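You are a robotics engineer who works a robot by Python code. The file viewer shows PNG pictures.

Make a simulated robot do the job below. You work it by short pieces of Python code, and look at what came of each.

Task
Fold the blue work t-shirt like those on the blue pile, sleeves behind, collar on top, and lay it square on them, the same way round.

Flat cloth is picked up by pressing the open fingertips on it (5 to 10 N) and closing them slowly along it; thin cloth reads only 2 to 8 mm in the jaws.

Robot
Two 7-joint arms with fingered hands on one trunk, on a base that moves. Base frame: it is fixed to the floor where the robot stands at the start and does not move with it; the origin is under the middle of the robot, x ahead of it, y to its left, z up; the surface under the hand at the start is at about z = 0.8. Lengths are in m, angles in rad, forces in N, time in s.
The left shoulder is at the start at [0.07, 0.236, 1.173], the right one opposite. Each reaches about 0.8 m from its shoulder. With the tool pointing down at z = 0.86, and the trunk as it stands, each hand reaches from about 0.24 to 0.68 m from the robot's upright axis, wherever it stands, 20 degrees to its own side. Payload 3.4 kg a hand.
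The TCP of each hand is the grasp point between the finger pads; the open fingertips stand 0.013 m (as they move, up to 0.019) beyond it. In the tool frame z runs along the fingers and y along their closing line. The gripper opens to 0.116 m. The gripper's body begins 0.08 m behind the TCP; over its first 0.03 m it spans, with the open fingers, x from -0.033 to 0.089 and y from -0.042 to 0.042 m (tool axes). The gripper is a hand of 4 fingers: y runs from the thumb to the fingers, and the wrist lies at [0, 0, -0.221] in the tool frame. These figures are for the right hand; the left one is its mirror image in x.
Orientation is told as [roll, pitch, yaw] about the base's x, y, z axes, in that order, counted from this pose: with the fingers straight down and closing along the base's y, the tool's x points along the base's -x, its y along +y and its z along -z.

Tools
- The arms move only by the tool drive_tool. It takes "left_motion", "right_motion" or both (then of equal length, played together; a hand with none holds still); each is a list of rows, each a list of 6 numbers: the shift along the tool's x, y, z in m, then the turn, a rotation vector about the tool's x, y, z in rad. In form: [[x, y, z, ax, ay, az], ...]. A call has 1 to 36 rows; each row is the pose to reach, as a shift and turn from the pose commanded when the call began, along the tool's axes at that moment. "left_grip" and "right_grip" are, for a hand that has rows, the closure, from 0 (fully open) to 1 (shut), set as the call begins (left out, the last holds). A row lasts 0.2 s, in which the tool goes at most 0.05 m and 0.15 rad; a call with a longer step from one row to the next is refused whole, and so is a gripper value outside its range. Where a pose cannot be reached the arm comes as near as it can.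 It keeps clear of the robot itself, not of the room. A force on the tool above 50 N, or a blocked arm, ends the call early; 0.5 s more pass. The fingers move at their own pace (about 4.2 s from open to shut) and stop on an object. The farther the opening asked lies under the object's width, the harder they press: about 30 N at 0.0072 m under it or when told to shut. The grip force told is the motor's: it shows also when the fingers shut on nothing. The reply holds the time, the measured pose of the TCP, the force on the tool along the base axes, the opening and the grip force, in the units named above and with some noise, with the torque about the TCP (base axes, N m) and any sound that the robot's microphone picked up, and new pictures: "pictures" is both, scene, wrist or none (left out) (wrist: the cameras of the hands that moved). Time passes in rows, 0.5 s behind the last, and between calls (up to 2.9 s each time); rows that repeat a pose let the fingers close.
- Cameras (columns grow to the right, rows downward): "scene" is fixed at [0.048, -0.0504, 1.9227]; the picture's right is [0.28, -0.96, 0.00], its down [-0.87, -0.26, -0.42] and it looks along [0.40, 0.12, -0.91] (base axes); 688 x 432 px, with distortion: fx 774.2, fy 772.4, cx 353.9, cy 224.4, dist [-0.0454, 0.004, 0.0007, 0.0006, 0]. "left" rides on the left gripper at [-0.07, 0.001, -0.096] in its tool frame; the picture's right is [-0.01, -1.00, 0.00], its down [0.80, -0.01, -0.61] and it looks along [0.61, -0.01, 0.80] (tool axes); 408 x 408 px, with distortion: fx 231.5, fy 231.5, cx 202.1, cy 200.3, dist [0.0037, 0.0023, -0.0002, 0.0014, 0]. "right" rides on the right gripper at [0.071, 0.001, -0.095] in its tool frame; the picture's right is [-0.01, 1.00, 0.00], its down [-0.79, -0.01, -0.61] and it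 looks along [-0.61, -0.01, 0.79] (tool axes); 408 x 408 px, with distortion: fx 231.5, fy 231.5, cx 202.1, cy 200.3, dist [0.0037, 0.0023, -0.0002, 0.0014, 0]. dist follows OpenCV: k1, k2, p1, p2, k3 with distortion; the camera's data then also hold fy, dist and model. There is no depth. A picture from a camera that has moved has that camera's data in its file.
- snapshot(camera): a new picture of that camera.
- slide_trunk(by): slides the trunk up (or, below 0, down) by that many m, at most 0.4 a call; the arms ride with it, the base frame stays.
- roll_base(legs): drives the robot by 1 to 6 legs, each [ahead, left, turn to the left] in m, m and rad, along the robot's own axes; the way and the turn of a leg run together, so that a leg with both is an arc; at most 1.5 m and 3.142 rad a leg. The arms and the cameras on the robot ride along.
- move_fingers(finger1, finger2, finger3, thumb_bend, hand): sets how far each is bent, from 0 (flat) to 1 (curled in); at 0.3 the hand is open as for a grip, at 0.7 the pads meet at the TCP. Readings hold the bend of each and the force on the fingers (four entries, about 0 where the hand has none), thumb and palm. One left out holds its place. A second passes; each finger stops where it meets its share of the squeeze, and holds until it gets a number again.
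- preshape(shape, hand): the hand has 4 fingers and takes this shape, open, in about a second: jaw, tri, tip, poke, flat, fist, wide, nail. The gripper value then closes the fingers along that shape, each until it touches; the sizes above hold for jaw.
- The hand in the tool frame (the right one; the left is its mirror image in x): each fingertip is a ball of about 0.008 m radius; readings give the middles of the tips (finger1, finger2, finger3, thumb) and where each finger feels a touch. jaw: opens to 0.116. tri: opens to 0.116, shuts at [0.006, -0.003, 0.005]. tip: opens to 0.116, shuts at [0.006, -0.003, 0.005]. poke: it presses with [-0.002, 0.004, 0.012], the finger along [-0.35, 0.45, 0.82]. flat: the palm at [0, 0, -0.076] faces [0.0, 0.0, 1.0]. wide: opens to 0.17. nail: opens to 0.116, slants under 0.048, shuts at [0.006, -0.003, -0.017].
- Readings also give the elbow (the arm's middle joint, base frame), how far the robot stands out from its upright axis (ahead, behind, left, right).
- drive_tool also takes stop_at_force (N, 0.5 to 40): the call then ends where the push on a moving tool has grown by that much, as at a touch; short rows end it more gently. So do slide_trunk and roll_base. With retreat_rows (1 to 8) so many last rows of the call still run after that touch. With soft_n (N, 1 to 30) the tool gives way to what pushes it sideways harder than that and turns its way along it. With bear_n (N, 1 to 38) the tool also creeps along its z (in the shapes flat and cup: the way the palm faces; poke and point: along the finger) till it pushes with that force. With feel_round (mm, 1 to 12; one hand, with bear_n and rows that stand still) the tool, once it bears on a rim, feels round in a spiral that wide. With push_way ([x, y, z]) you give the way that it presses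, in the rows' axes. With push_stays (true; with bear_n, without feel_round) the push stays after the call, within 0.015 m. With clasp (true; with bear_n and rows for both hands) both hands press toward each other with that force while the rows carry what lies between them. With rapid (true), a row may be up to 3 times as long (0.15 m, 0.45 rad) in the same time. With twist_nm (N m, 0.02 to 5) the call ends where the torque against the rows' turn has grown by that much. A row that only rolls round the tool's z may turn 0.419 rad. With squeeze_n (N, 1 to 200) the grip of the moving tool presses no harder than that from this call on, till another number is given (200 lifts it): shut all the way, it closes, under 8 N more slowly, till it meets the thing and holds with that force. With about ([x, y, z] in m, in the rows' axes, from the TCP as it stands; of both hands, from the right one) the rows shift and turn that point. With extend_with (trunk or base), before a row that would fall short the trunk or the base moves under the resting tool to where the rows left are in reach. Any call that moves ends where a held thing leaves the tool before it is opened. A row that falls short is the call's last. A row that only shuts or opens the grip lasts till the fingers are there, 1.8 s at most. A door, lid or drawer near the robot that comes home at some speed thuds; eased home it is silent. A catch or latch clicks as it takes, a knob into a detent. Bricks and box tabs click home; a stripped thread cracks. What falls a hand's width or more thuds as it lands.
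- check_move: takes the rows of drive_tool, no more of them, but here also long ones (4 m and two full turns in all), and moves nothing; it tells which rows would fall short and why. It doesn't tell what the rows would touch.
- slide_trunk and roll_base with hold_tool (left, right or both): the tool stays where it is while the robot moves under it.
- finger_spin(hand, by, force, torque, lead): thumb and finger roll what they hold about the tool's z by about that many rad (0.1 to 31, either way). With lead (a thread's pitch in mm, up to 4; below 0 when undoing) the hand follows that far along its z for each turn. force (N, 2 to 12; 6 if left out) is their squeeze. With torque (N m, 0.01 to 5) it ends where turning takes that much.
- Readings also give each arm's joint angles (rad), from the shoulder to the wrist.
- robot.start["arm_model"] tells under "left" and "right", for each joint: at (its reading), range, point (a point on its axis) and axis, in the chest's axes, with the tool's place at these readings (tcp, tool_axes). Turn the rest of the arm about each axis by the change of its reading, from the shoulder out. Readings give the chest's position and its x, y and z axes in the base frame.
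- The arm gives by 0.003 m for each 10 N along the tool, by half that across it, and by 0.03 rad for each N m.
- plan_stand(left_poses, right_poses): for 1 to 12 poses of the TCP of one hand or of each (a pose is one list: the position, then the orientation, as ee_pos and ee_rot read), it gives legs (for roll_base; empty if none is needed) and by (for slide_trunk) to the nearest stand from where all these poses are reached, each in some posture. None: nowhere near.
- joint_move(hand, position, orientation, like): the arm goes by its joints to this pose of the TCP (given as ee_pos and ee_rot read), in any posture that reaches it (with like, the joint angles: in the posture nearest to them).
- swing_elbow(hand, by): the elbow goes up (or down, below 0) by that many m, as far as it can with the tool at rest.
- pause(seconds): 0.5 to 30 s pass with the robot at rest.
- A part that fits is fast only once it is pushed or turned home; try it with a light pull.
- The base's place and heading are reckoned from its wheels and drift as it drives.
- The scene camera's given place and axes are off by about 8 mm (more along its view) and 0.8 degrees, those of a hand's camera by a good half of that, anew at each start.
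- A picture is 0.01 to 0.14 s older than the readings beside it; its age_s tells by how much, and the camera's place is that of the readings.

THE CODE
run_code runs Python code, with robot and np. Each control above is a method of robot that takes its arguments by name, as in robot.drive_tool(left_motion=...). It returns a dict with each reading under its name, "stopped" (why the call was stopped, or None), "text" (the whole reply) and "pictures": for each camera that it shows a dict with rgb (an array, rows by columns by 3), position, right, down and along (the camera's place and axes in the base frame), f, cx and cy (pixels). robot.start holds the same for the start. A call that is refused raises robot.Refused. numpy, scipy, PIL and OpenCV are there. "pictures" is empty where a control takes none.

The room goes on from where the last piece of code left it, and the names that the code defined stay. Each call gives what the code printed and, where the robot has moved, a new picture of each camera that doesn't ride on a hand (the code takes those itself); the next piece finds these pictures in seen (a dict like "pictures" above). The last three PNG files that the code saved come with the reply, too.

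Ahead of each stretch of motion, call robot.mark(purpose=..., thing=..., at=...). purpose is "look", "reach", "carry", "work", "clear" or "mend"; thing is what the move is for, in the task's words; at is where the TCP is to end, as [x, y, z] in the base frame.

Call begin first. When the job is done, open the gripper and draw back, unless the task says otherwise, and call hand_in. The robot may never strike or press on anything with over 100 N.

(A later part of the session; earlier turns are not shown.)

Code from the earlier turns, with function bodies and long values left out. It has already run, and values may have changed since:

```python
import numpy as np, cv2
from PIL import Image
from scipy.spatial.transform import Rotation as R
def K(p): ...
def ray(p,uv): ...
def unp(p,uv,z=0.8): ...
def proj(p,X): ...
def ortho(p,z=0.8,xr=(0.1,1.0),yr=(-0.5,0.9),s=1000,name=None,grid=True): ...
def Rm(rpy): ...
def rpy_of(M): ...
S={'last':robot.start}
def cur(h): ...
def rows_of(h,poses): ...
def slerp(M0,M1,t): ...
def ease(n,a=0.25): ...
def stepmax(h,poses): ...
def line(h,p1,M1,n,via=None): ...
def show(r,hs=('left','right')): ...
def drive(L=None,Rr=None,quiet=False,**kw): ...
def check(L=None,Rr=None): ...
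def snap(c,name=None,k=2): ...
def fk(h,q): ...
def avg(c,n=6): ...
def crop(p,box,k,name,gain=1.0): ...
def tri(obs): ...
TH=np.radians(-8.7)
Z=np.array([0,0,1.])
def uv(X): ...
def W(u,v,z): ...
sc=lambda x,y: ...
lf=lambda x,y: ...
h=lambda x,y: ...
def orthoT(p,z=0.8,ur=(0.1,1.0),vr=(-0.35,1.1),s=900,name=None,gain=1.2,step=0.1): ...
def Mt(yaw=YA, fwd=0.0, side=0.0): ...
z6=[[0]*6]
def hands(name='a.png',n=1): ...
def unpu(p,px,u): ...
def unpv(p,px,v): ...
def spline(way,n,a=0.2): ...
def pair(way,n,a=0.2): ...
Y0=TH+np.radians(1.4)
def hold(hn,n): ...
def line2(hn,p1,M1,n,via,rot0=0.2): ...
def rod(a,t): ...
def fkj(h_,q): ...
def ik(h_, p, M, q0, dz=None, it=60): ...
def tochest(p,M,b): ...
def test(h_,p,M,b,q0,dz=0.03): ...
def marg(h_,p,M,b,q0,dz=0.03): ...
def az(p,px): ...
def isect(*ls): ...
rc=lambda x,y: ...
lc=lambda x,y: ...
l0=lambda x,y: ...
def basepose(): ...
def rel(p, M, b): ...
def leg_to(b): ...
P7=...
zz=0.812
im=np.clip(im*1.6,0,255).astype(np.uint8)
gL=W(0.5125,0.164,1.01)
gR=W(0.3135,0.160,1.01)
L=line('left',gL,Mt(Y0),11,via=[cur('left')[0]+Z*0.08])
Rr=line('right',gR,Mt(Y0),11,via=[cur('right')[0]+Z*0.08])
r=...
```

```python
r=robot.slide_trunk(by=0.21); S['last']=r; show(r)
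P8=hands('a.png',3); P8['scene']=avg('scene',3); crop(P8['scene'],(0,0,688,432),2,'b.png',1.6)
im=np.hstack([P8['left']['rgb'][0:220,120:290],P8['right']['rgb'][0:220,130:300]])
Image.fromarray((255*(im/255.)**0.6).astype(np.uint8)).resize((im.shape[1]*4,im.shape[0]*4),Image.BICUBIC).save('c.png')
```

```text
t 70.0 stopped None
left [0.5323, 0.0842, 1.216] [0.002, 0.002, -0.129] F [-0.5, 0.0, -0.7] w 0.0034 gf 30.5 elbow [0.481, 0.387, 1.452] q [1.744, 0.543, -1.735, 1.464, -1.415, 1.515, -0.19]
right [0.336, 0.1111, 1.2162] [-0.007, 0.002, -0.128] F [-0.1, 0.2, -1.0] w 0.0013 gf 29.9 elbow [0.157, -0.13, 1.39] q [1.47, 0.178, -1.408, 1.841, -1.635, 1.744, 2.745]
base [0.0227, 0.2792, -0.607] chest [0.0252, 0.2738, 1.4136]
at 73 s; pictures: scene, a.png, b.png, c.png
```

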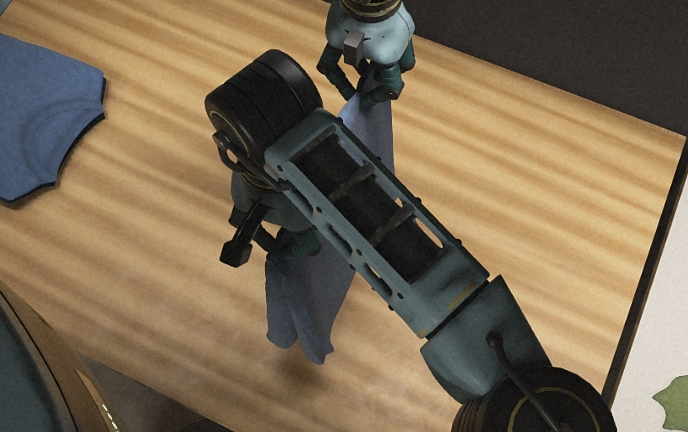

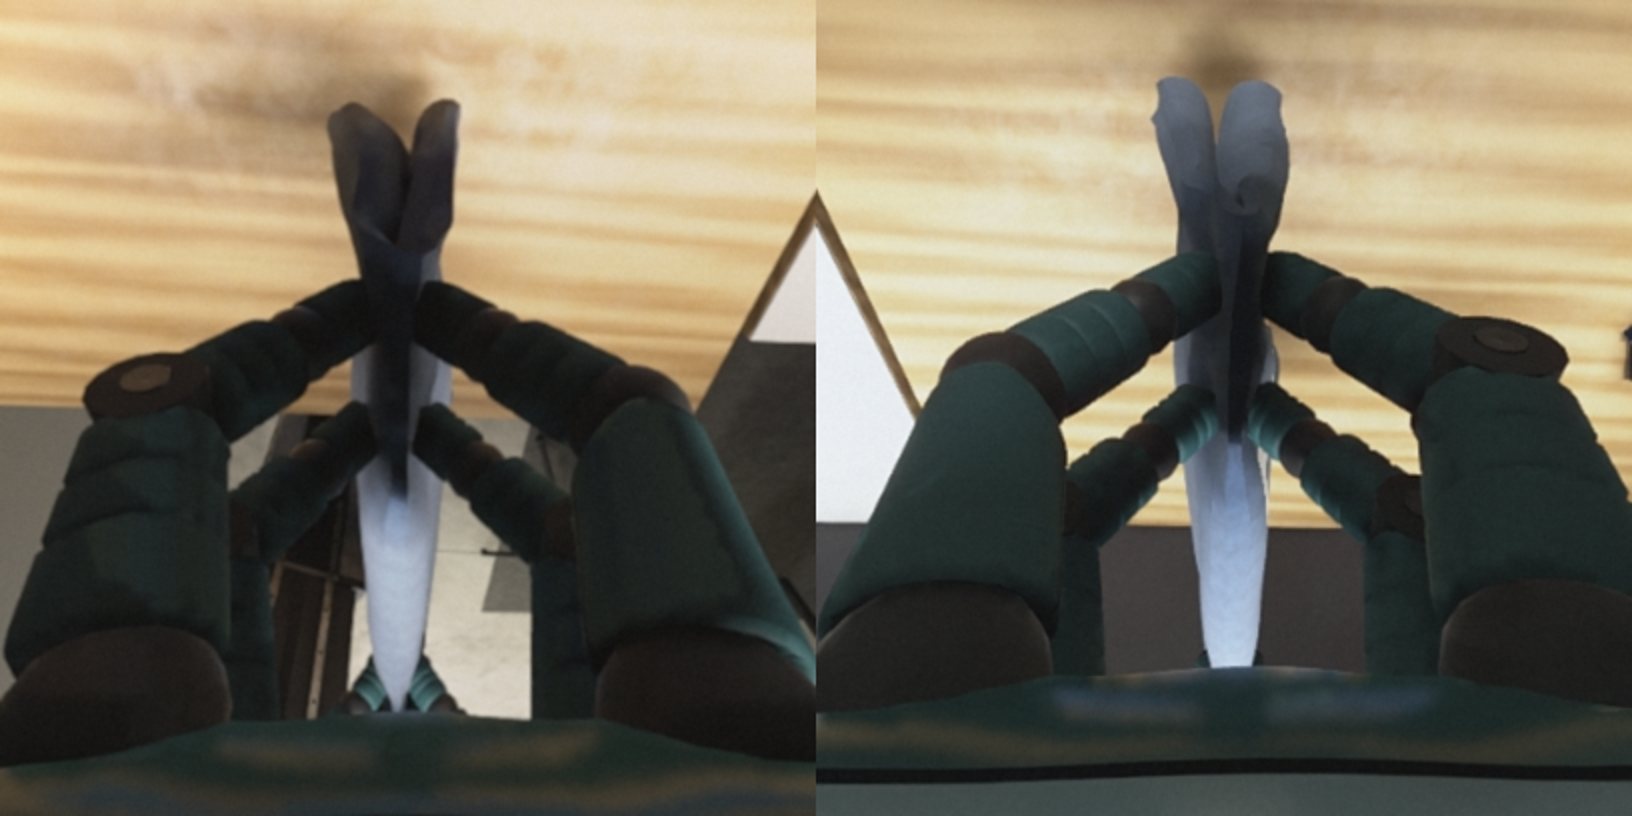

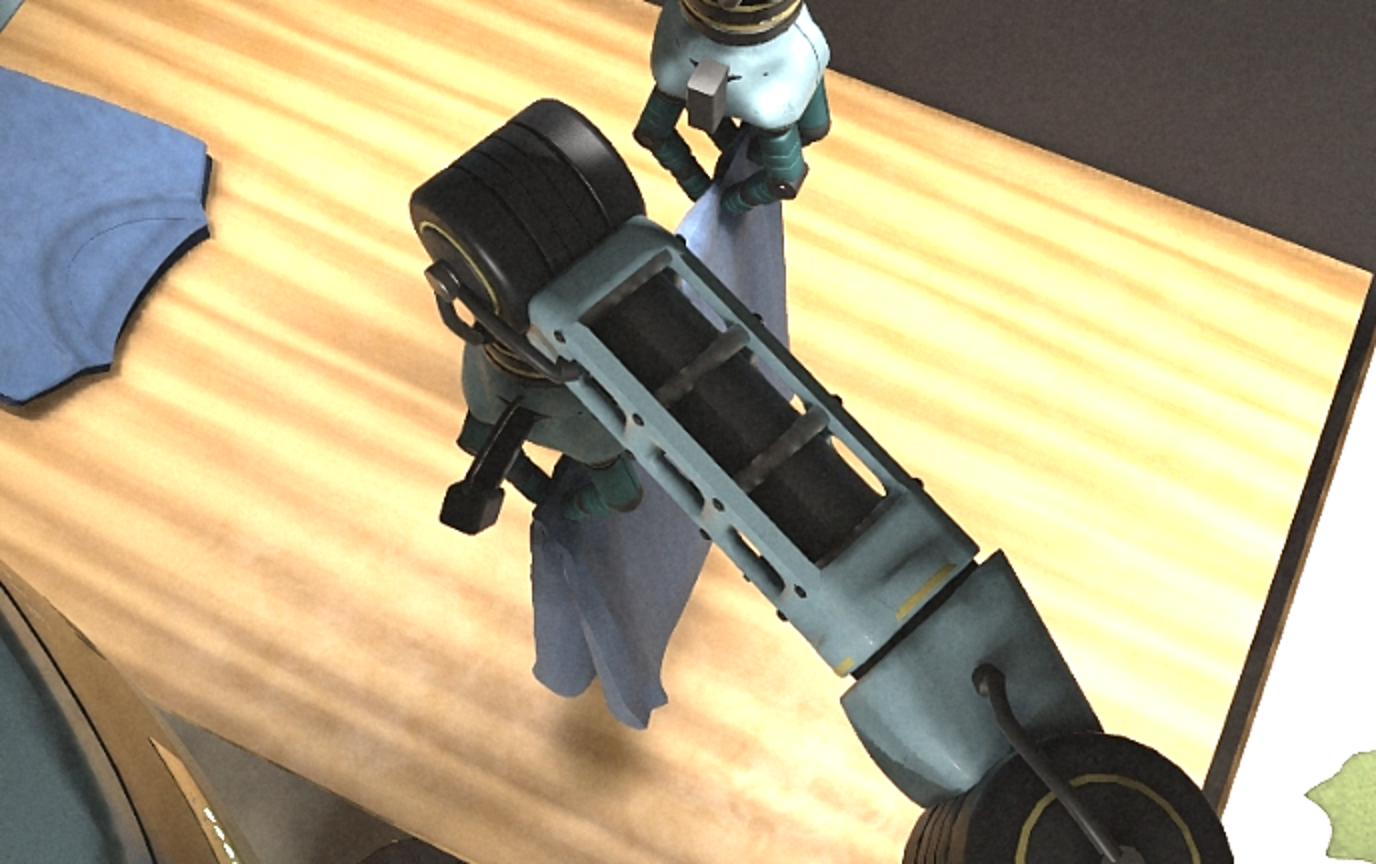

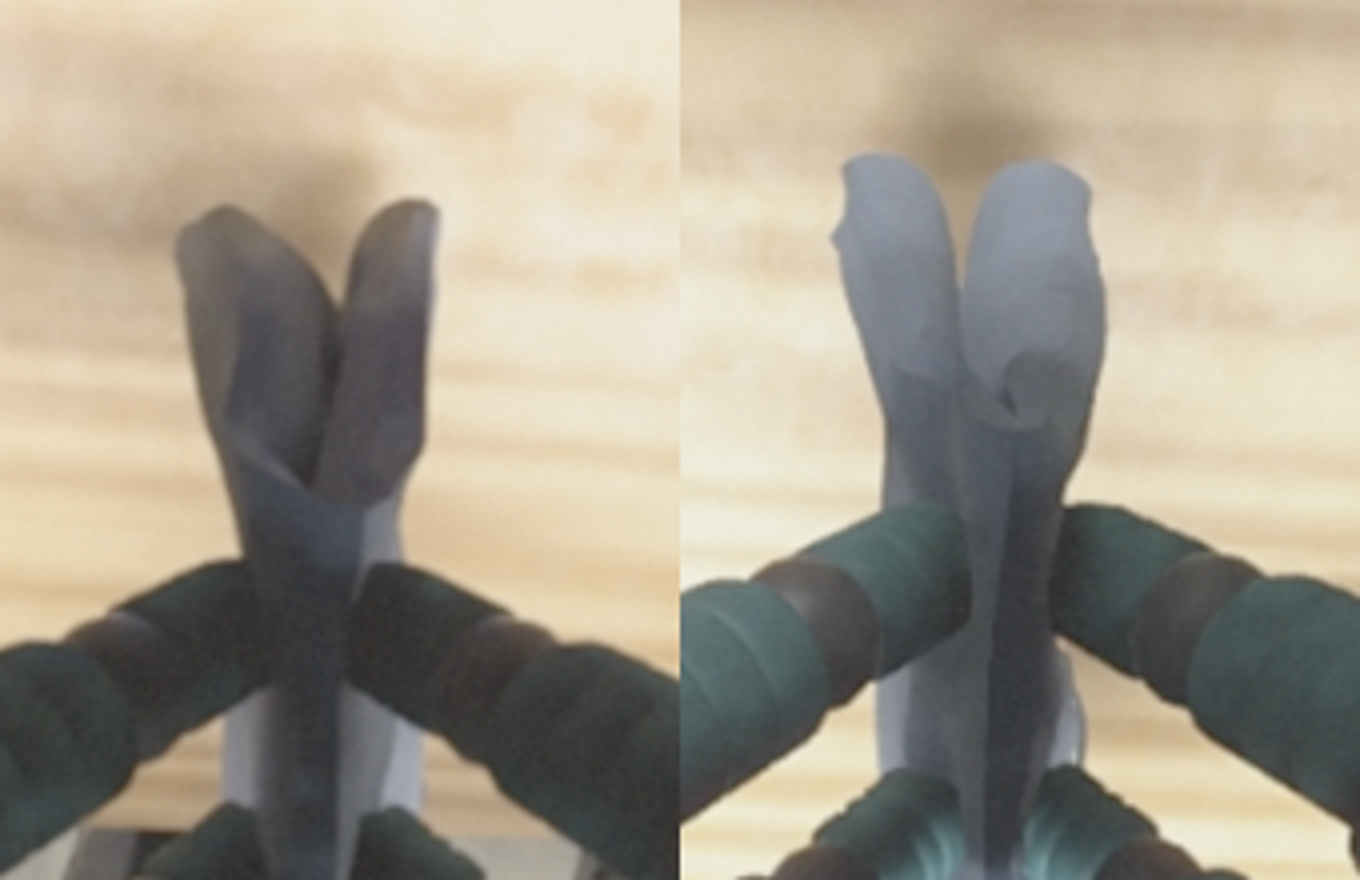

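```python
pl,Ml=cur('left'); pr,Mr=cur('right'); c0=uv((pl+pr)/2); HALF=0.0995
print(c0,np.linalg.norm(pl-pr),np.degrees(np.arctan2(*(uv(pl-pr)[[1,0]]))))
def grip(cu,cv,z,ang,side=0.):
    # ang: turn of the pair from 'left far' in table axes; pi = final
    d=np.array([np.cos(ang),np.sin(ang)])*HALF
    M=Mt(TH+ang,side=side)
    return (W(cu+d[0],cv+d[1],z),M),(W(cu-d[0],cv-d[1],z),M)
o,hd=basepose(); b0=(uv(o)[0],uv(o)[1],hd-TH); print(b0)
qL=np.array(S['last']['left_joint angles']);qR=np.array(S['last']['right_joint angles'])
def rep(tag,g,b,zc):
    global qL,qR
    a=marg('left',*g[0],b+(zc,),qL,0.02); c=marg('right',*g[1],b+(zc,),qR,0.0)
    if a[0]>-0.5: qL=a[3]
    if c[0]>-0.5: qR=c[3]
    print(tag,'L %.2f/%d R %.2f/%d'%(a[0],a[1],c[0],c[1]),'eL',a[2].round(2),'eR',c[2].round(2),'j7',a[3][6].round(2),c[3][6].round(2))
for ang in (0.02,0.8,1.6,2.0,2.4):
    rep('turn %.1f'%ang,grip(0.41,0.17,1.216,ang),b0,1.414)
def ride(cu,cv,ang,ba,bb):
    t=bb[2]-ba[2]; d=R.from_euler('z',t).apply([cu-ba[0],cv-ba[1],0]); return bb[0]+d[0],bb[1]+d[1],ang+t
B2=(0.03,0.44,0.2);B3=(0.04,0.545,0.97)
cu,cv,an=ride(0.41,0.17,2.4,b0,B2); print(cu,cv,an)
for t in (0,0.33,0.66,1):
    b=tuple(np.array(B2)*(1-t)+np.array(B3)*t); rep('hold %.2f'%t,grip(cu,cv,1.216,an),b,1.414)
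for v,z,s,zc in [(0.6,1.17,0,1.414),(0.63,1.13,0,1.414),(0.78,1.0,0.1,1.414),(0.78,1.0,0.1,1.2),(0.93,0.875,0.2,1.2),(0.995,0.855,0.25,1.2)]:
    rep('lay %.2f'%v,grip(0.46,v,z,np.pi,s),B3,zc)
```

```text
[0.414384   0.16219631 1.2161    ] 0.19813465118449117 0.8970648509128307
(np.float64(-0.019793209782466487), np.float64(0.27942111381659634), np.float64(-0.4551563550764933))
turn 0.0 L 0.48/6 R 0.24/7 eL [0.42 0.46 1.45] eR [ 0.18 -0.11  1.43] j7 -0.18 2.76
turn 0.8 L 0.38/4 R 0.40/6 eL [0.41 0.54 1.45] eR [ 0.15 -0.14  1.43] j7 0.66 1.77
turn 1.6 L 0.05/4 R 0.40/6 eL [0.4  0.57 1.45] eR [ 0.17 -0.11  1.43] j7 1.66 0.72
turn 2.0 L -0.05/4 R 0.40/6 eL [0.4  0.56 1.45] eR [ 0.19 -0.08  1.43] j7 2.2 0.21
turn 2.4 L -0.08/4 R 0.28/2 eL [0.41 0.53 1.45] eR [ 0.21 -0.03  1.43] j7 2.74 -0.29
0.437474124628938 0.6151000316443733 3.0551563550764933
hold 0.00 L -0.08/4 R 0.28/2 eL [0.22 0.9  1.45] eR [0.4  0.34 1.43] j7 2.74 -0.29
hold 0.33 L 0.20/4 R 0.40/6 eL [0.2  0.9  1.45] eR [0.48 0.31 1.43] j7 2.68 -0.02
hold 0.66 L 0.35/2 R 0.26/4 eL [0.17 0.88 1.45] eR [0.51 0.3  1.43] j7 2.57 0.09
hold 1.00 L -0.03/2 R -0.06/4 eL [0.13 0.85 1.45] eR [0.5  0.3  1.43] j7 2.42 0.04
lay 0.60 L -0.17/2 R 0.01/4 eL [0.15 0.82 1.42] eR [0.49 0.3  1.4 ] j7 2.47 -0.12
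lay 0.63 L -0.09/2 R -0.35/3 eL [0.14 0.84 1.4 ] eR [0.51 0.33 1.38] j7 2.43 -0.07
lay 0.78 L 0.12/2 R -1.92/3 eL [0.11 0.88 1.34] eR [0.53 0.47 1.32] j7 2.16 0.0
lay 0.78 L 0.23/2 R -2.18/3 eL [0.1  0.91 1.23] eR [0.55 0.45 1.21] j7 2.19 0.06
lay 0.93 L 0.37/2 R -2.11/3 eL [0.07 0.94 1.17] eR [0.52 0.59 1.15] j7 1.89 -0.05
lay 0.99 L 0.37/2 R -2.10/3 eL [0.07 0.94 1.15] eR [0.47 0.66 1.13] j7 1.73 -0.24
at 73 s; pictures: none, as the robot has not moved
```

```python
qLs=[1.7,0.3,-1.8,1.2,-1.5,1.4,2.0];qRs=[1.8,0.9,-1.9,1.6,-1.4,1.3,-0.1]
def m2(g,b,zc,dzs=(0.0,)):
    a=max([marg('left',*g[0],b+(zc,),qLs,d) for d in dzs],key=lambda x:x[0]); c=max([marg('right',*g[1],b+(zc,),qRs,d) for d in dzs],key=lambda x:x[0]); return a,c
out=[]
for bu in (0.03,0.06,0.09,0.12):
  for bv in (0.44,0.47,0.5,0.53):
    for psi in (0.75,0.85,0.95,1.05,1.15):
        b=(bu,bv,psi); ms=[];es=[]
        for v,z,s,zc in [(0.62,1.15,0.0,1.414),(0.79,1.0,0.1,1.414),(0.79,1.0,0.1,1.18),(0.99,0.855,0.35,1.16)]:
            a,c=m2(grip(0.46,v,z,np.pi,s),b,zc); ms+=[a[0],c[0]]; es.append(a[2][1])
            if min(ms)<-0.2: break
        if min(ms)>-0.2: out.append((min(ms),b,np.round(ms,2),max(es)))
for o_ in sorted(out,key=lambda x:-x[0])[:16]: print('%.2f'%o_[0],o_[1],o_[2],'elbow v %.2f'%o_[3])
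```

```text
0.11 (0.06, 0.53, 0.85) [0.12 0.11 0.43 0.81 0.31 0.48 0.48 0.29] elbow v 0.97
0.09 (0.06, 0.5, 0.95) [0.09 0.1  0.35 0.81 0.32 0.48 0.54 0.26] elbow v 0.92
0.05 (0.06, 0.47, 1.05) [0.05 0.09 0.23 0.81 0.32 0.48 0.33 0.22] elbow v 0.86
0.05 (0.09, 0.53, 0.75) [0.25 0.11 0.52 0.83 0.3  0.48 0.44 0.05] elbow v 1.01
0.01 (0.12, 0.53, 0.75) [0.17 0.01 0.39 0.75 0.17 0.47 0.38 0.32] elbow v 1.01
0.01 (0.09, 0.53, 0.85) [0.18 0.01 0.52 0.71 0.31 0.48 0.46 0.48] elbow v 0.99
0.01 (0.06, 0.53, 0.95) [0.01 0.03 0.3  0.68 0.32 0.47 0.5  0.58] elbow v 0.95
0.00 (0.12, 0.5, 0.85) [0.31 0.   0.5  0.76 0.28 0.47 0.48 0.28] elbow v 0.97
0.00 (0.09, 0.5, 0.95) [0.17 0.   0.45 0.71 0.32 0.48 0.52 0.45] elbow v 0.94
0.00 (0.12, 0.44, 1.05) [0.3  0.   0.5  0.78 0.34 0.47 0.6  0.15] elbow v 0.87
-0.00 (0.12, 0.47, 0.95) [ 0.32 -0.    0.6   0.77  0.32  0.47  0.53  0.22] elbow v 0.92
-0.00 (0.09, 0.47, 1.05) [ 0.14 -0.    0.35  0.72  0.33  0.47  0.48  0.42] elbow v 0.88
-0.02 (0.06, 0.5, 1.05) [-0.02  0.02  0.2   0.69  0.28  0.47  0.35  0.56] elbow v 0.89
-0.06 (0.06, 0.47, 1.15) [-0.06  0.02  0.07  0.7   0.17  0.48  0.08  0.53] elbow v 0.83
-0.06 (0.09, 0.5, 0.85) [ 0.27  0.09  0.58  0.83  0.31  0.48  0.49 -0.06] elbow v 0.96
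-0.07 (0.03, 0.53, 0.95) [-0.07  0.14  0.18  0.79  0.27  0.48  0.4   0.42] elbow v 0.93
at 73 s; pictures: none, as the robot has not moved
```

```python
qL=np.array(S['last']['left_joint angles']);qR=np.array(S['last']['right_joint angles'])
B2=(0.03,0.45,0.3);B3=(0.06,0.50,0.95)
A1=2.2; C1=(0.435,0.125)
for t in(0.5,1): rep('turn',grip(C1[0],C1[1],1.216,A1*t),b0,1.414)
cu,cv,an=ride(C1[0],C1[1],A1,b0,B2); print(cu,cv,an)
for t in (0,0.33,0.66,1):
    b=tuple(np.array(B2)*(1-t)+np.array(B3)*t); rep('hold %.2f'%t,grip(cu,cv,1.216,an),b,1.414)
a0=np.radians(1.1)
G=[grip(c0[0]+(C1[0]-c0[0])*t,c0[1]+(C1[1]-c0[1])*t,1.216+0.004*t,a0+(A1-a0)*t) for t in ease(24)]
L=[g[0] for g in G];Rr=[g[1] for g in G]
print(stepmax('left',L),stepmax('right',Rr)); r=check(L,Rr)
```

```text
turn L 0.46/4 R 0.40/6 eL [0.42 0.51 1.45] eR [ 0.15 -0.15  1.43] j7 0.98 1.21
turn L 0.13/4 R 0.35/2 eL [0.42 0.51 1.45] eR [ 0.2  -0.05  1.43] j7 2.43 -0.23
0.46700484029825384 0.6492724607478273 2.955156355076493
hold 0.00 L 0.13/4 R 0.35/2 eL [0.19 0.92 1.45] eR [0.42 0.37 1.43] j7 2.43 -0.23
hold 0.33 L 0.32/4 R 0.40/6 eL [0.18 0.9  1.45] eR [0.49 0.34 1.43] j7 2.36 0.04
hold 0.66 L 0.47/6 R 0.40/6 eL [0.15 0.88 1.45] eR [0.53 0.33 1.43] j7 2.27 0.18
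hold 1.00 L 0.19/2 R 0.14/4 eL [0.13 0.86 1.45] eR [0.55 0.33 1.43] j7 2.15 0.24
(np.float64(0.010700616418594605), np.float64(0.1108976037746283)) (np.float64(0.013192785494703306), np.float64(0.1108976037746283))
every row is in reach
left fingertips at the last pose, as now bent (base frame): [[0.383, 0.157, 1.217], [0.4, 0.124, 1.216], [0.417, 0.132, 1.217], [0.399, 0.165, 1.217]]
right fingertips at the last pose, as now bent (base frame): [[0.492, -0.052, 1.215], [0.476, -0.018, 1.215], [0.493, -0.009, 1.216], [0.509, -0.044, 1.215]]
at 76 s; pictures: scene
```

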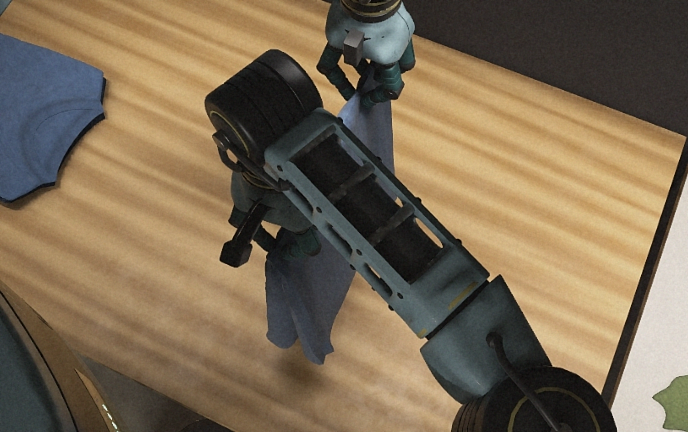

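```python
robot.mark(purpose='carry',thing='the folded blue t-shirt: turn it the same way round as the pile and bring it there',at=W(0.46,0.62,1.2).tolist())
r=drive(L,Rr)
P9=hands('a.png',2); P9['scene']=avg('scene',3); crop(P9['scene'],(0,0,688,432),2,'b.png',1.6)
print('elbows',uv(r['left_elbow']),uv(r['right_elbow']))
o,hd=basepose(); e=uv(r['left_elbow']); print('left elbow at B2',ride(e[0],e[1],0,b0,B2)); print(leg_to(B2))
```

```text
t 82.4 stopped None
left [0.4026, 0.1465, 1.2207] [-0.005, -0.004, 2.049] F [0.9, -0.6, -1.0] w 0.0034 gf 29.8 elbow [0.48, 0.439, 1.477] q [1.888, 0.717, -1.799, 2.093, -1.375, 1.447, 2.419]
right [0.494, -0.0304, 1.2204] [0.007, 0.0, 2.047] F [-0.1, 1.0, -0.9] w 0.001 gf 30.0 elbow [0.191, -0.079, 1.418] q [1.576, -0.047, -1.449, 0.822, -1.653, 1.667, -0.215]
base [0.0227, 0.2792, -0.607] chest [0.0252, 0.2739, 1.4133]
elbows [0.40807357 0.50655401 1.477     ] [ 0.20075194 -0.0492002   1.418     ]
left elbow at B2 (np.float64(0.18587988620151122), np.float64(0.9086510558995846), np.float64(0.7551563550764933))
[0.03730358768180479, 0.1781272245015588, 0.7551563550764933]
at 83 s; pictures: scene, a.png, b.png
```

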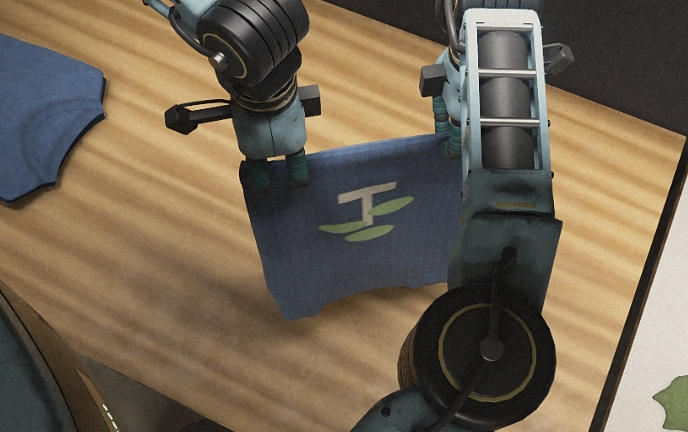

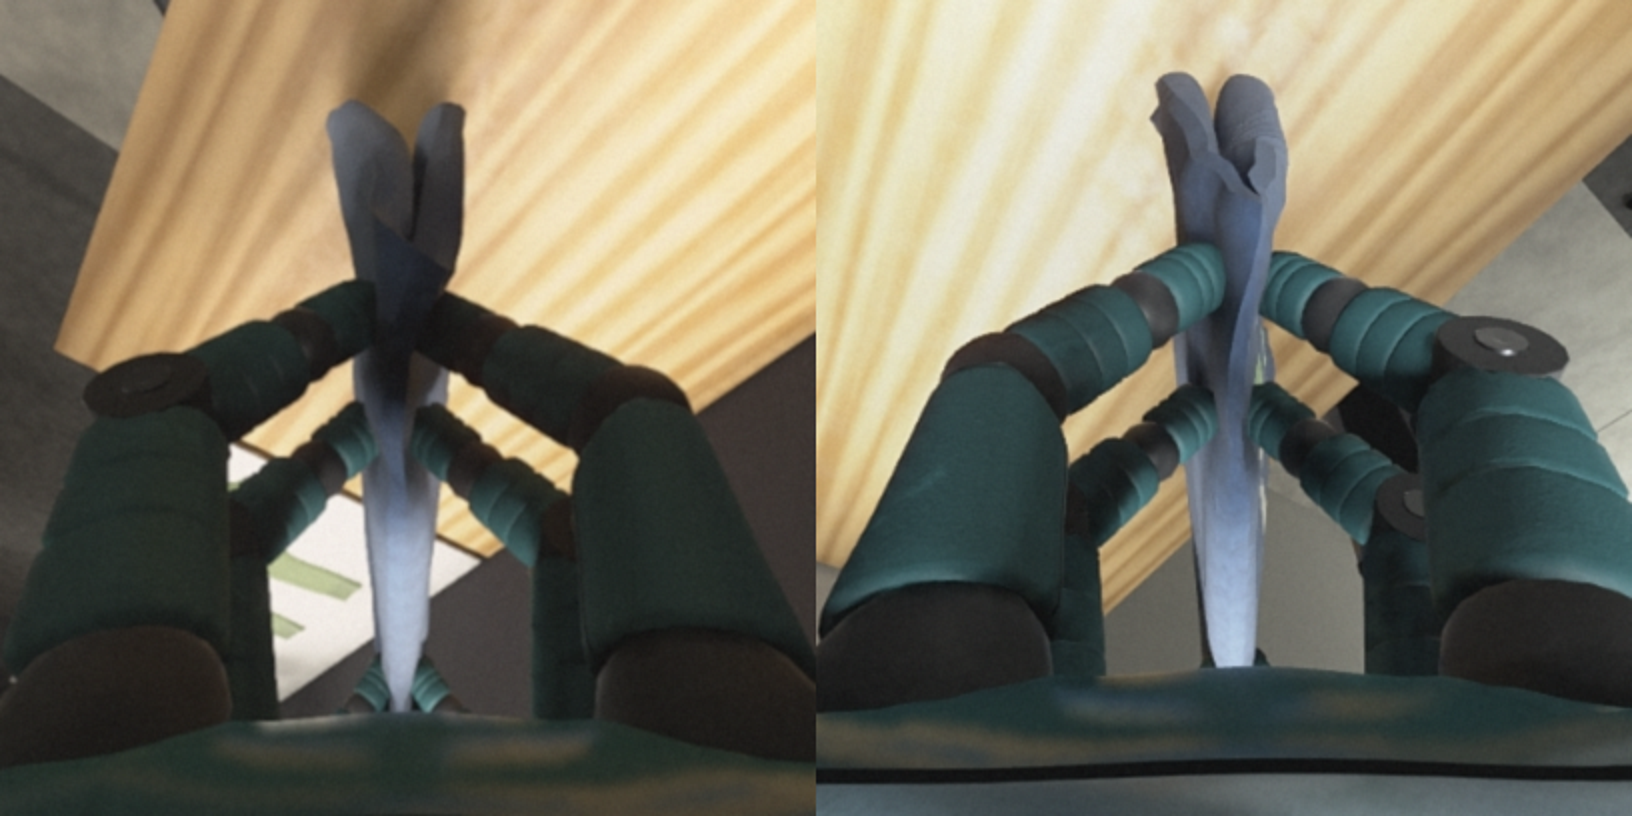

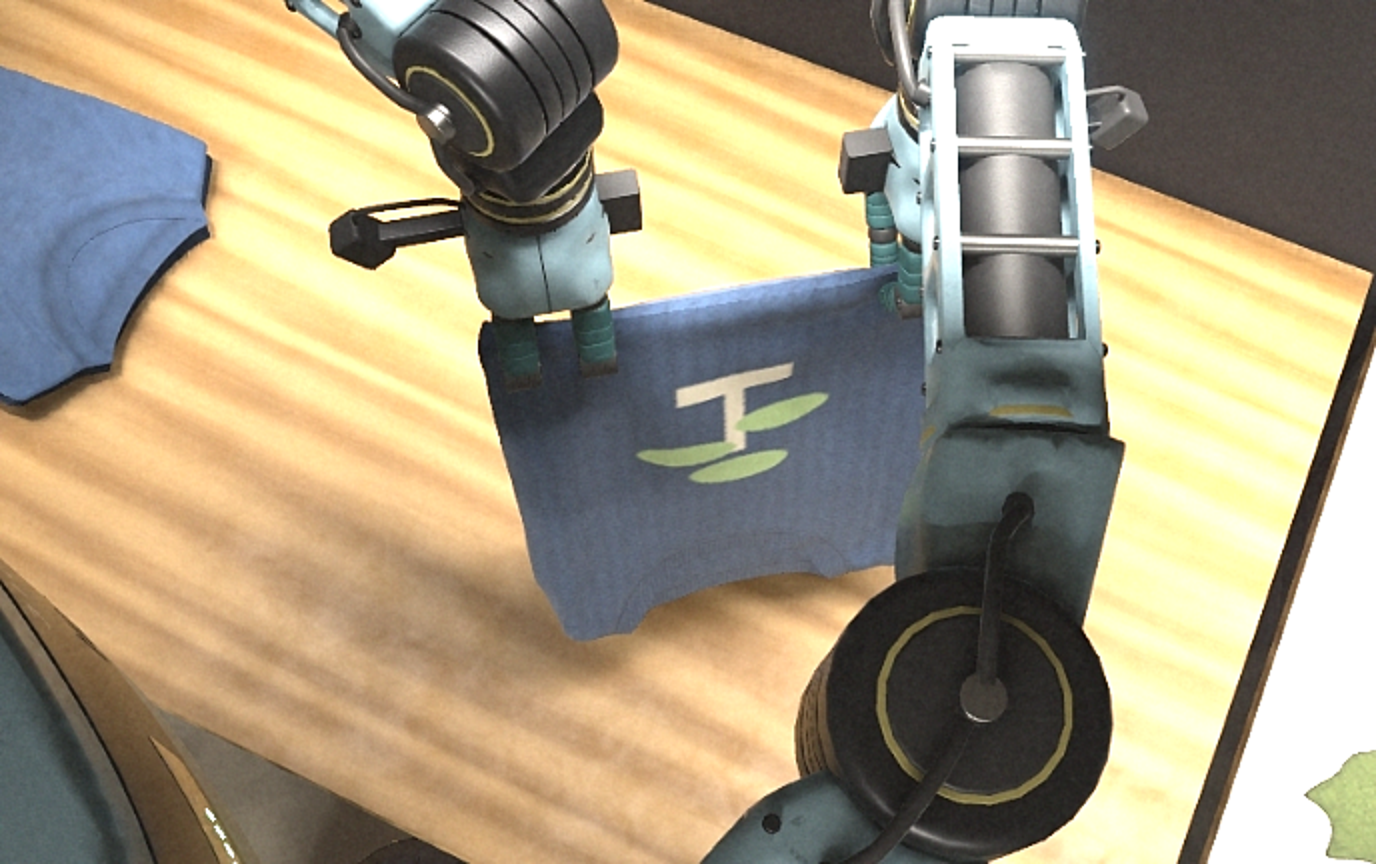

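```python
r=robot.roll_base(legs=[leg_to(B2)]); S['last']=r; show(r)
o,hd=basepose(); print('base',uv(o),hd-TH,'hands',uv(r['left_ee_pos']),uv(r['right_ee_pos']),'elbow',uv(r['left_elbow']))
P10=hands('a.png',2); P10['scene']=avg('scene',3); crop(P10['scene'],(0,0,688,432),2,'b.png',1.6)
```

```text
t 85.6 stopped None
left [0.4643, 0.605, 1.2202] [-0.005, -0.003, 2.796] F [0.6, 0.2, -1.2] w 0.0034 gf 29.7 elbow [0.323, 0.871, 1.477] q [1.888, 0.716, -1.799, 2.093, -1.375, 1.447, 2.421]
right [0.6508, 0.5379, 1.2201] [0.007, 0.0, 2.794] F [-0.5, -0.3, -0.8] w 0.0013 gf 30.0 elbow [0.462, 0.295, 1.418] q [1.574, -0.045, -1.449, 0.829, -1.653, 1.667, -0.213]
base [0.0989, 0.4406, 0.138] chest [0.1005, 0.4432, 1.4133]
base [0.03111653 0.4504901  0.        ] 0.28984364492350667 hands [0.36744492 0.6682692  1.2202    ] [0.56194863 0.6301514  1.2201    ] elbow [0.18753535 0.90983542 1.477     ]
at 88 s; pictures: scene, a.png, b.png
```

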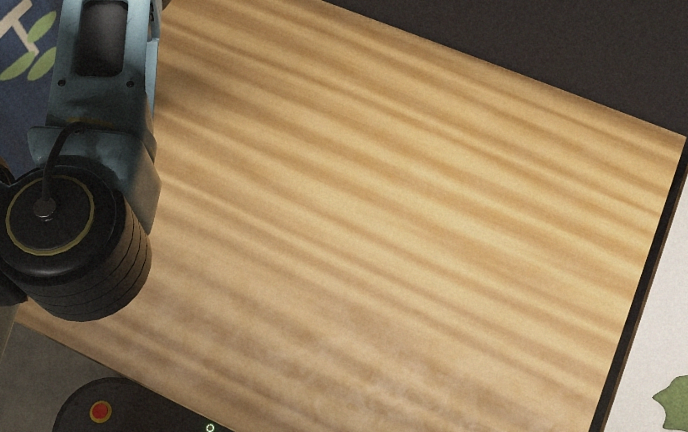

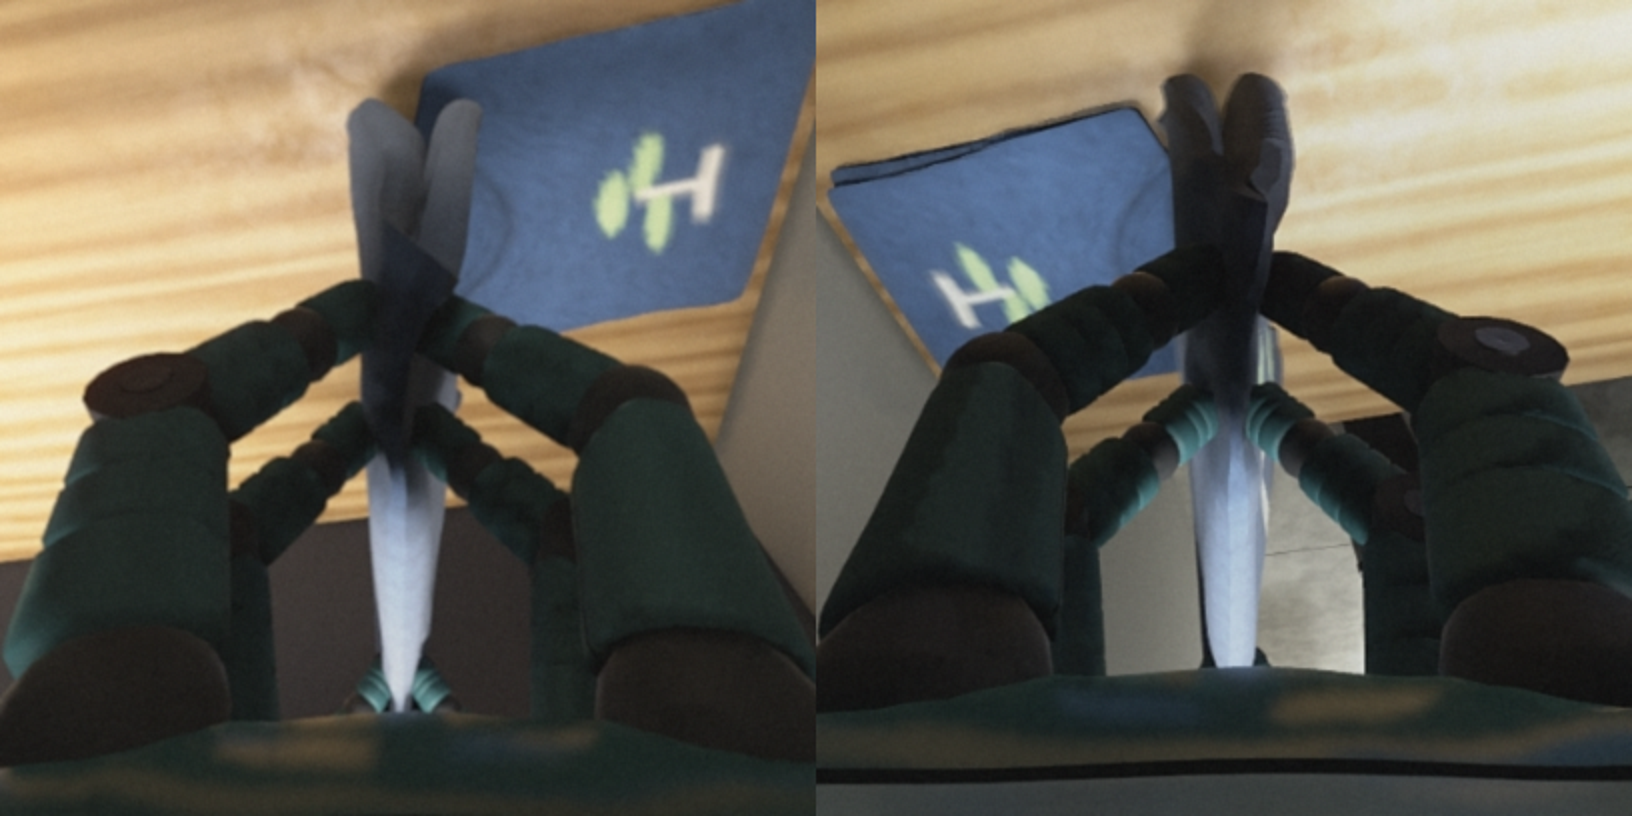

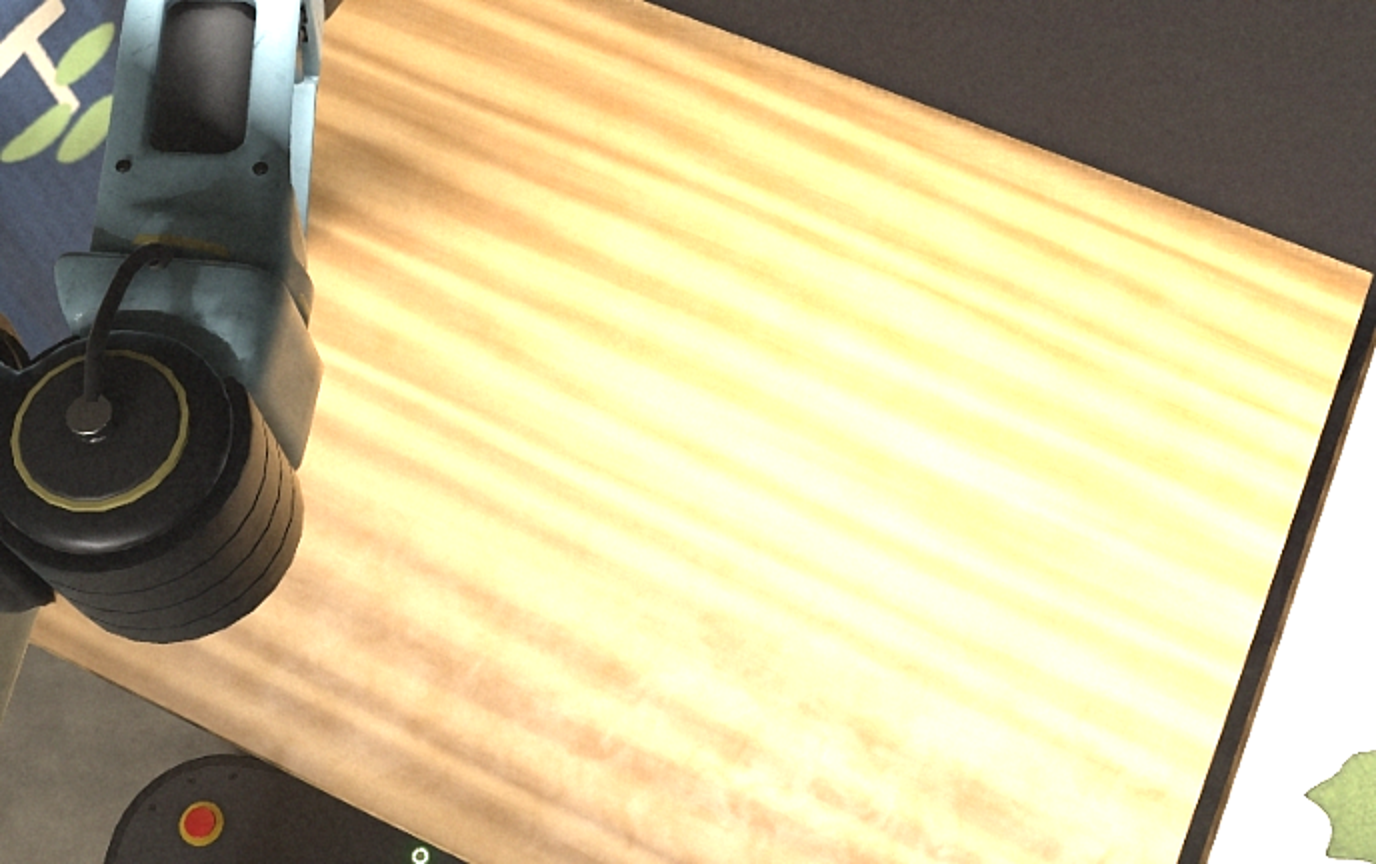

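```python
r=robot.roll_base(legs=[leg_to(B3)],hold_tool='both'); S['last']=r; show(r); print(r['text'][-200:])
o,hd=basepose(); print('base',uv(o),hd-TH,'hands',uv(r['left_ee_pos']),uv(r['right_ee_pos']),'elbow',uv(r['left_elbow']))
P11=hands('a.png',4); P11['scene']=avg('scene',3)
a=orthoT(P11['left'],z=0.825,ur=(0.25,0.68),vr=(0.55,1.12),s=1400,step=0.05);b=orthoT(P11['right'],z=0.825,ur=(0.25,0.68),vr=(0.55,1.12),s=1400,step=0.05)
Image.fromarray(np.hstack([a,b])).save('b.png')
```

```text
t 94.7 stopped None
left [0.4659, 0.6043, 1.2199] [-0.009, -0.003, 2.796] F [0.6, -0.4, -0.6] w 0.0034 gf 29.5 elbow [0.252, 0.822, 1.47] q [1.799, -0.223, -1.651, 1.503, -1.347, 1.464, 2.128]
right [0.6522, 0.537, 1.2197] [0.004, -0.002, 2.799] F [-0.7, 0.2, -0.9] w 0.0013 gf 30.4 elbow [0.592, 0.239, 1.41] q [1.433, 1.41, -1.326, 2.087, -1.538, 1.677, 0.251]
base [0.1333, 0.4848, 0.807] chest [0.1375, 0.4862, 1.4133]
 heading: [0.1333, 0.4848, 0.807]
stands out: [0.45, 0.26, 0.3, 0.57]
chest position: [0.1375, 0.4862, 1.4133]
chest axes: [[0.6942, 0.7197, -0.0024], [-0.7197, 0.6942, 0.0022], [0.0033, 0.0002, 1.0]]
base [0.05843499 0.4993849  0.        ] 0.9588436449235067 hands [0.36913239 0.66781927 1.2199    ] [0.56346865 0.62947352 1.2197    ] elbow [0.12476407 0.8506597  1.47      ]
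at 95 s; pictures: scene, a.png, b.png
```

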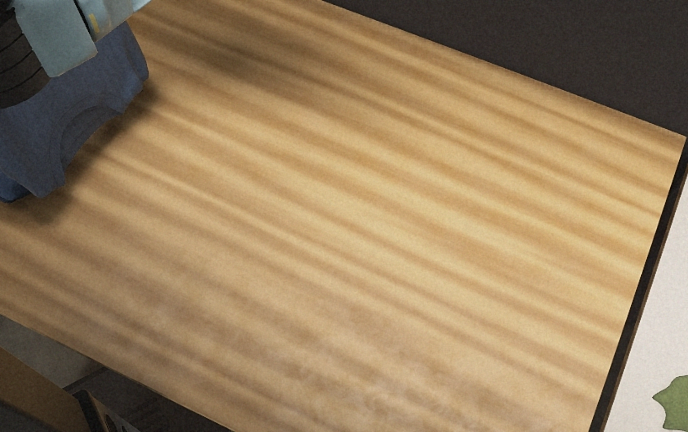

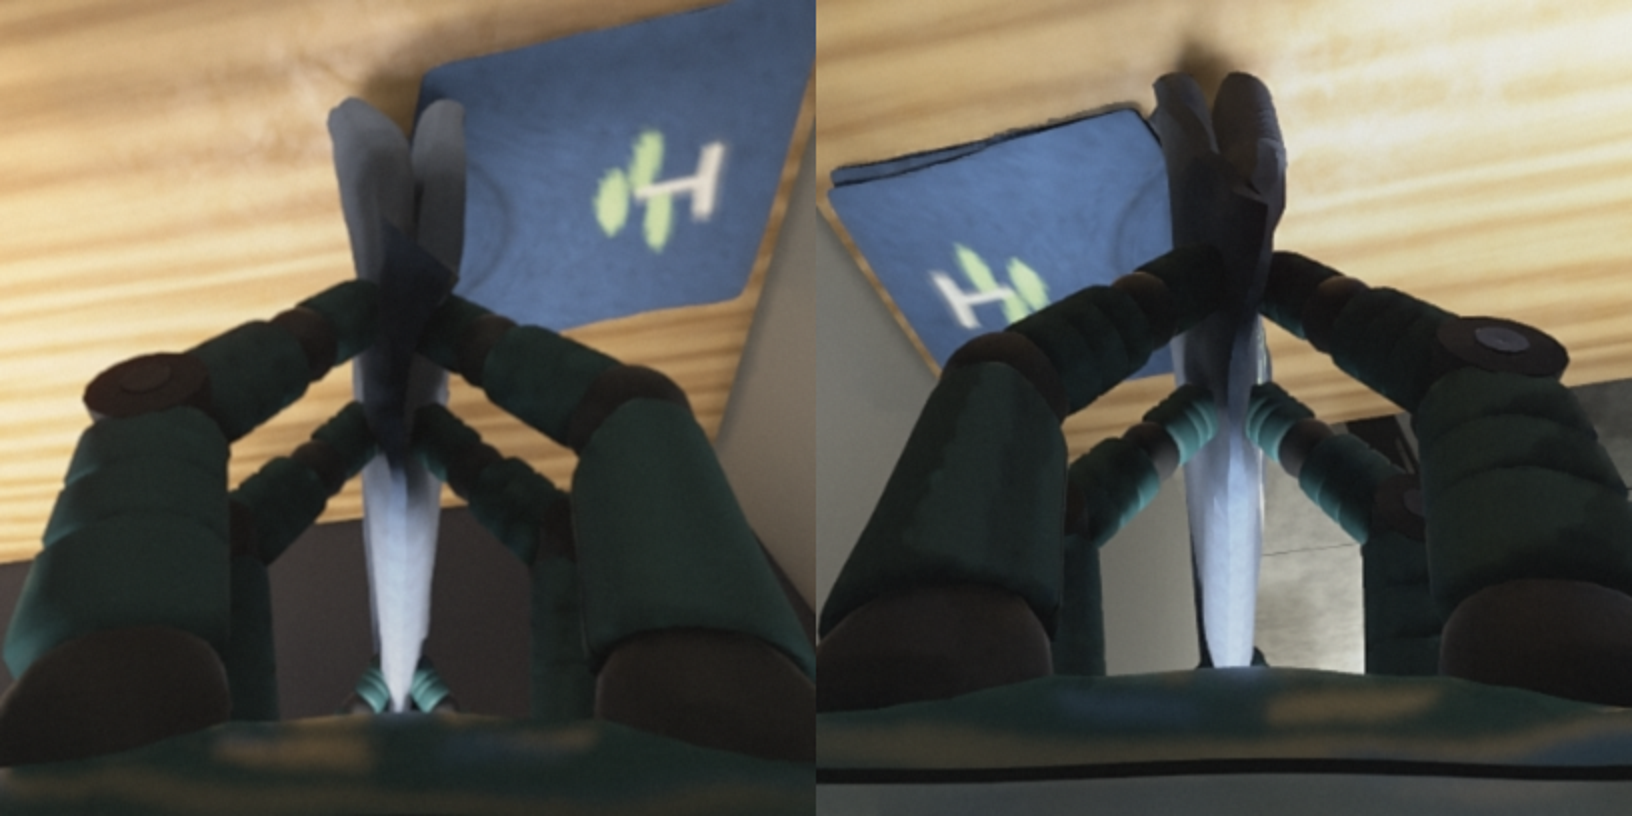

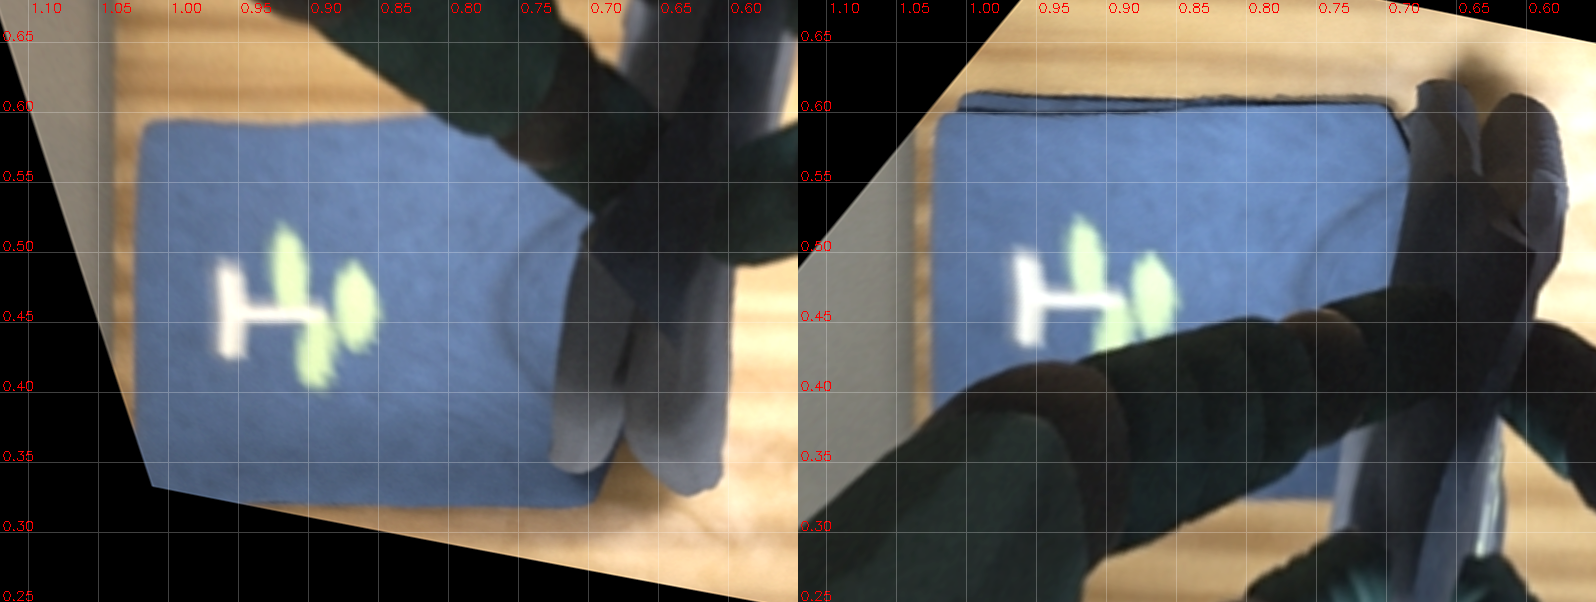

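```python
pl,Ml=cur('left'); pr,Mr=cur('right'); c0=uv((pl+pr)/2); d=uv(pl-pr); a0=np.arctan2(d[1],d[0]); print(c0,a0,np.linalg.norm(d))
HALF=0.0992
def lay(way,n,a=0.2):
    q=spline(way,n,a); G=[grip(u,v,z,an,s) for v,z,u,an,s in q]; return [g[0] for g in G],[g[1] for g in G]
UC=0.460
L,Rr=lay([(c0[1],c0[2],c0[0],a0,0),(0.622,1.195,0.462,3.09,0),(0.617,1.163,UC,np.pi,0),(0.64,1.13,UC,np.pi,0),(0.80,0.995,UC,np.pi,0.08)],24,0.15)
print(stepmax('left',L),stepmax('right',Rr)); r=check(L,Rr)
```

```text
[0.46630052 0.6486464  1.2198    ] 2.946778727193598 0.19808336628803538
(np.float64(0.016935610985114914), np.float64(0.049831238539064245)) (np.float64(0.016130073877869255), np.float64(0.049831238539064245))
every row is in reach
left fingertips at the last pose, as now bent (base frame): [[0.456, 0.731, 0.99], [0.493, 0.724, 0.989], [0.496, 0.742, 0.991], [0.461, 0.747, 0.991]]
right fingertips at the last pose, as now bent (base frame): [[0.69, 0.694, 0.989], [0.652, 0.702, 0.989], [0.655, 0.721, 0.992], [0.694, 0.713, 0.992]]
at 95 s; pictures: scene
```

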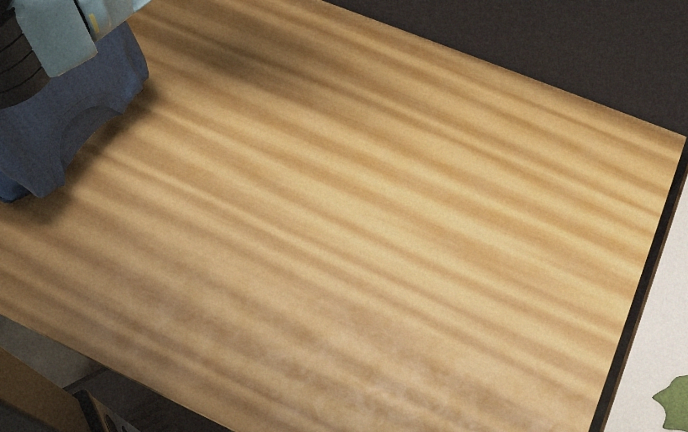

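```python
robot.mark(purpose='carry',thing='the folded blue t-shirt: lay it on the blue pile, collar on top',at=W(0.46,0.998,0.857).tolist())
r=drive(L,Rr); print('elbow',uv(r['left_elbow']))
P12=hands('a.png',3); P12['scene']=avg('scene',3); crop(P12['scene'],(0,0,260,260),4,'c.png',1.5)
a=orthoT(P12['left'],z=0.825,ur=(0.25,0.68),vr=(0.5,1.07),s=1400,step=0.05);b=orthoT(P12['right'],z=0.825,ur=(0.25,0.68),vr=(0.5,1.07),s=1400,step=0.05)
Image.fromarray(np.hstack([a,b])).save('b.png')
```

```text
t 100.8 stopped None
left [0.4755, 0.7381, 0.995] [-0.073, 0.0, 2.99] F [1.1, -0.6, -0.3] w 0.0034 gf 29.7 elbow [0.239, 0.849, 1.37] q [1.466, -0.133, -2.11, 1.274, -1.595, 1.07, 2.075]
right [0.6735, 0.7064, 0.9948] [-0.08, 0.002, 2.991] F [-1.2, -0.3, -0.4] w 0.0013 gf 29.8 elbow [0.608, 0.406, 1.319] q [1.131, 0.731, -1.531, 1.353, -1.85, 1.173, 0.044]
base [0.1333, 0.4848, 0.807] chest [0.1373, 0.4881, 1.4129]
elbow [0.1078296  0.87538265 1.37      ]
at 101 s; pictures: scene, a.png, c.png, b.png
```

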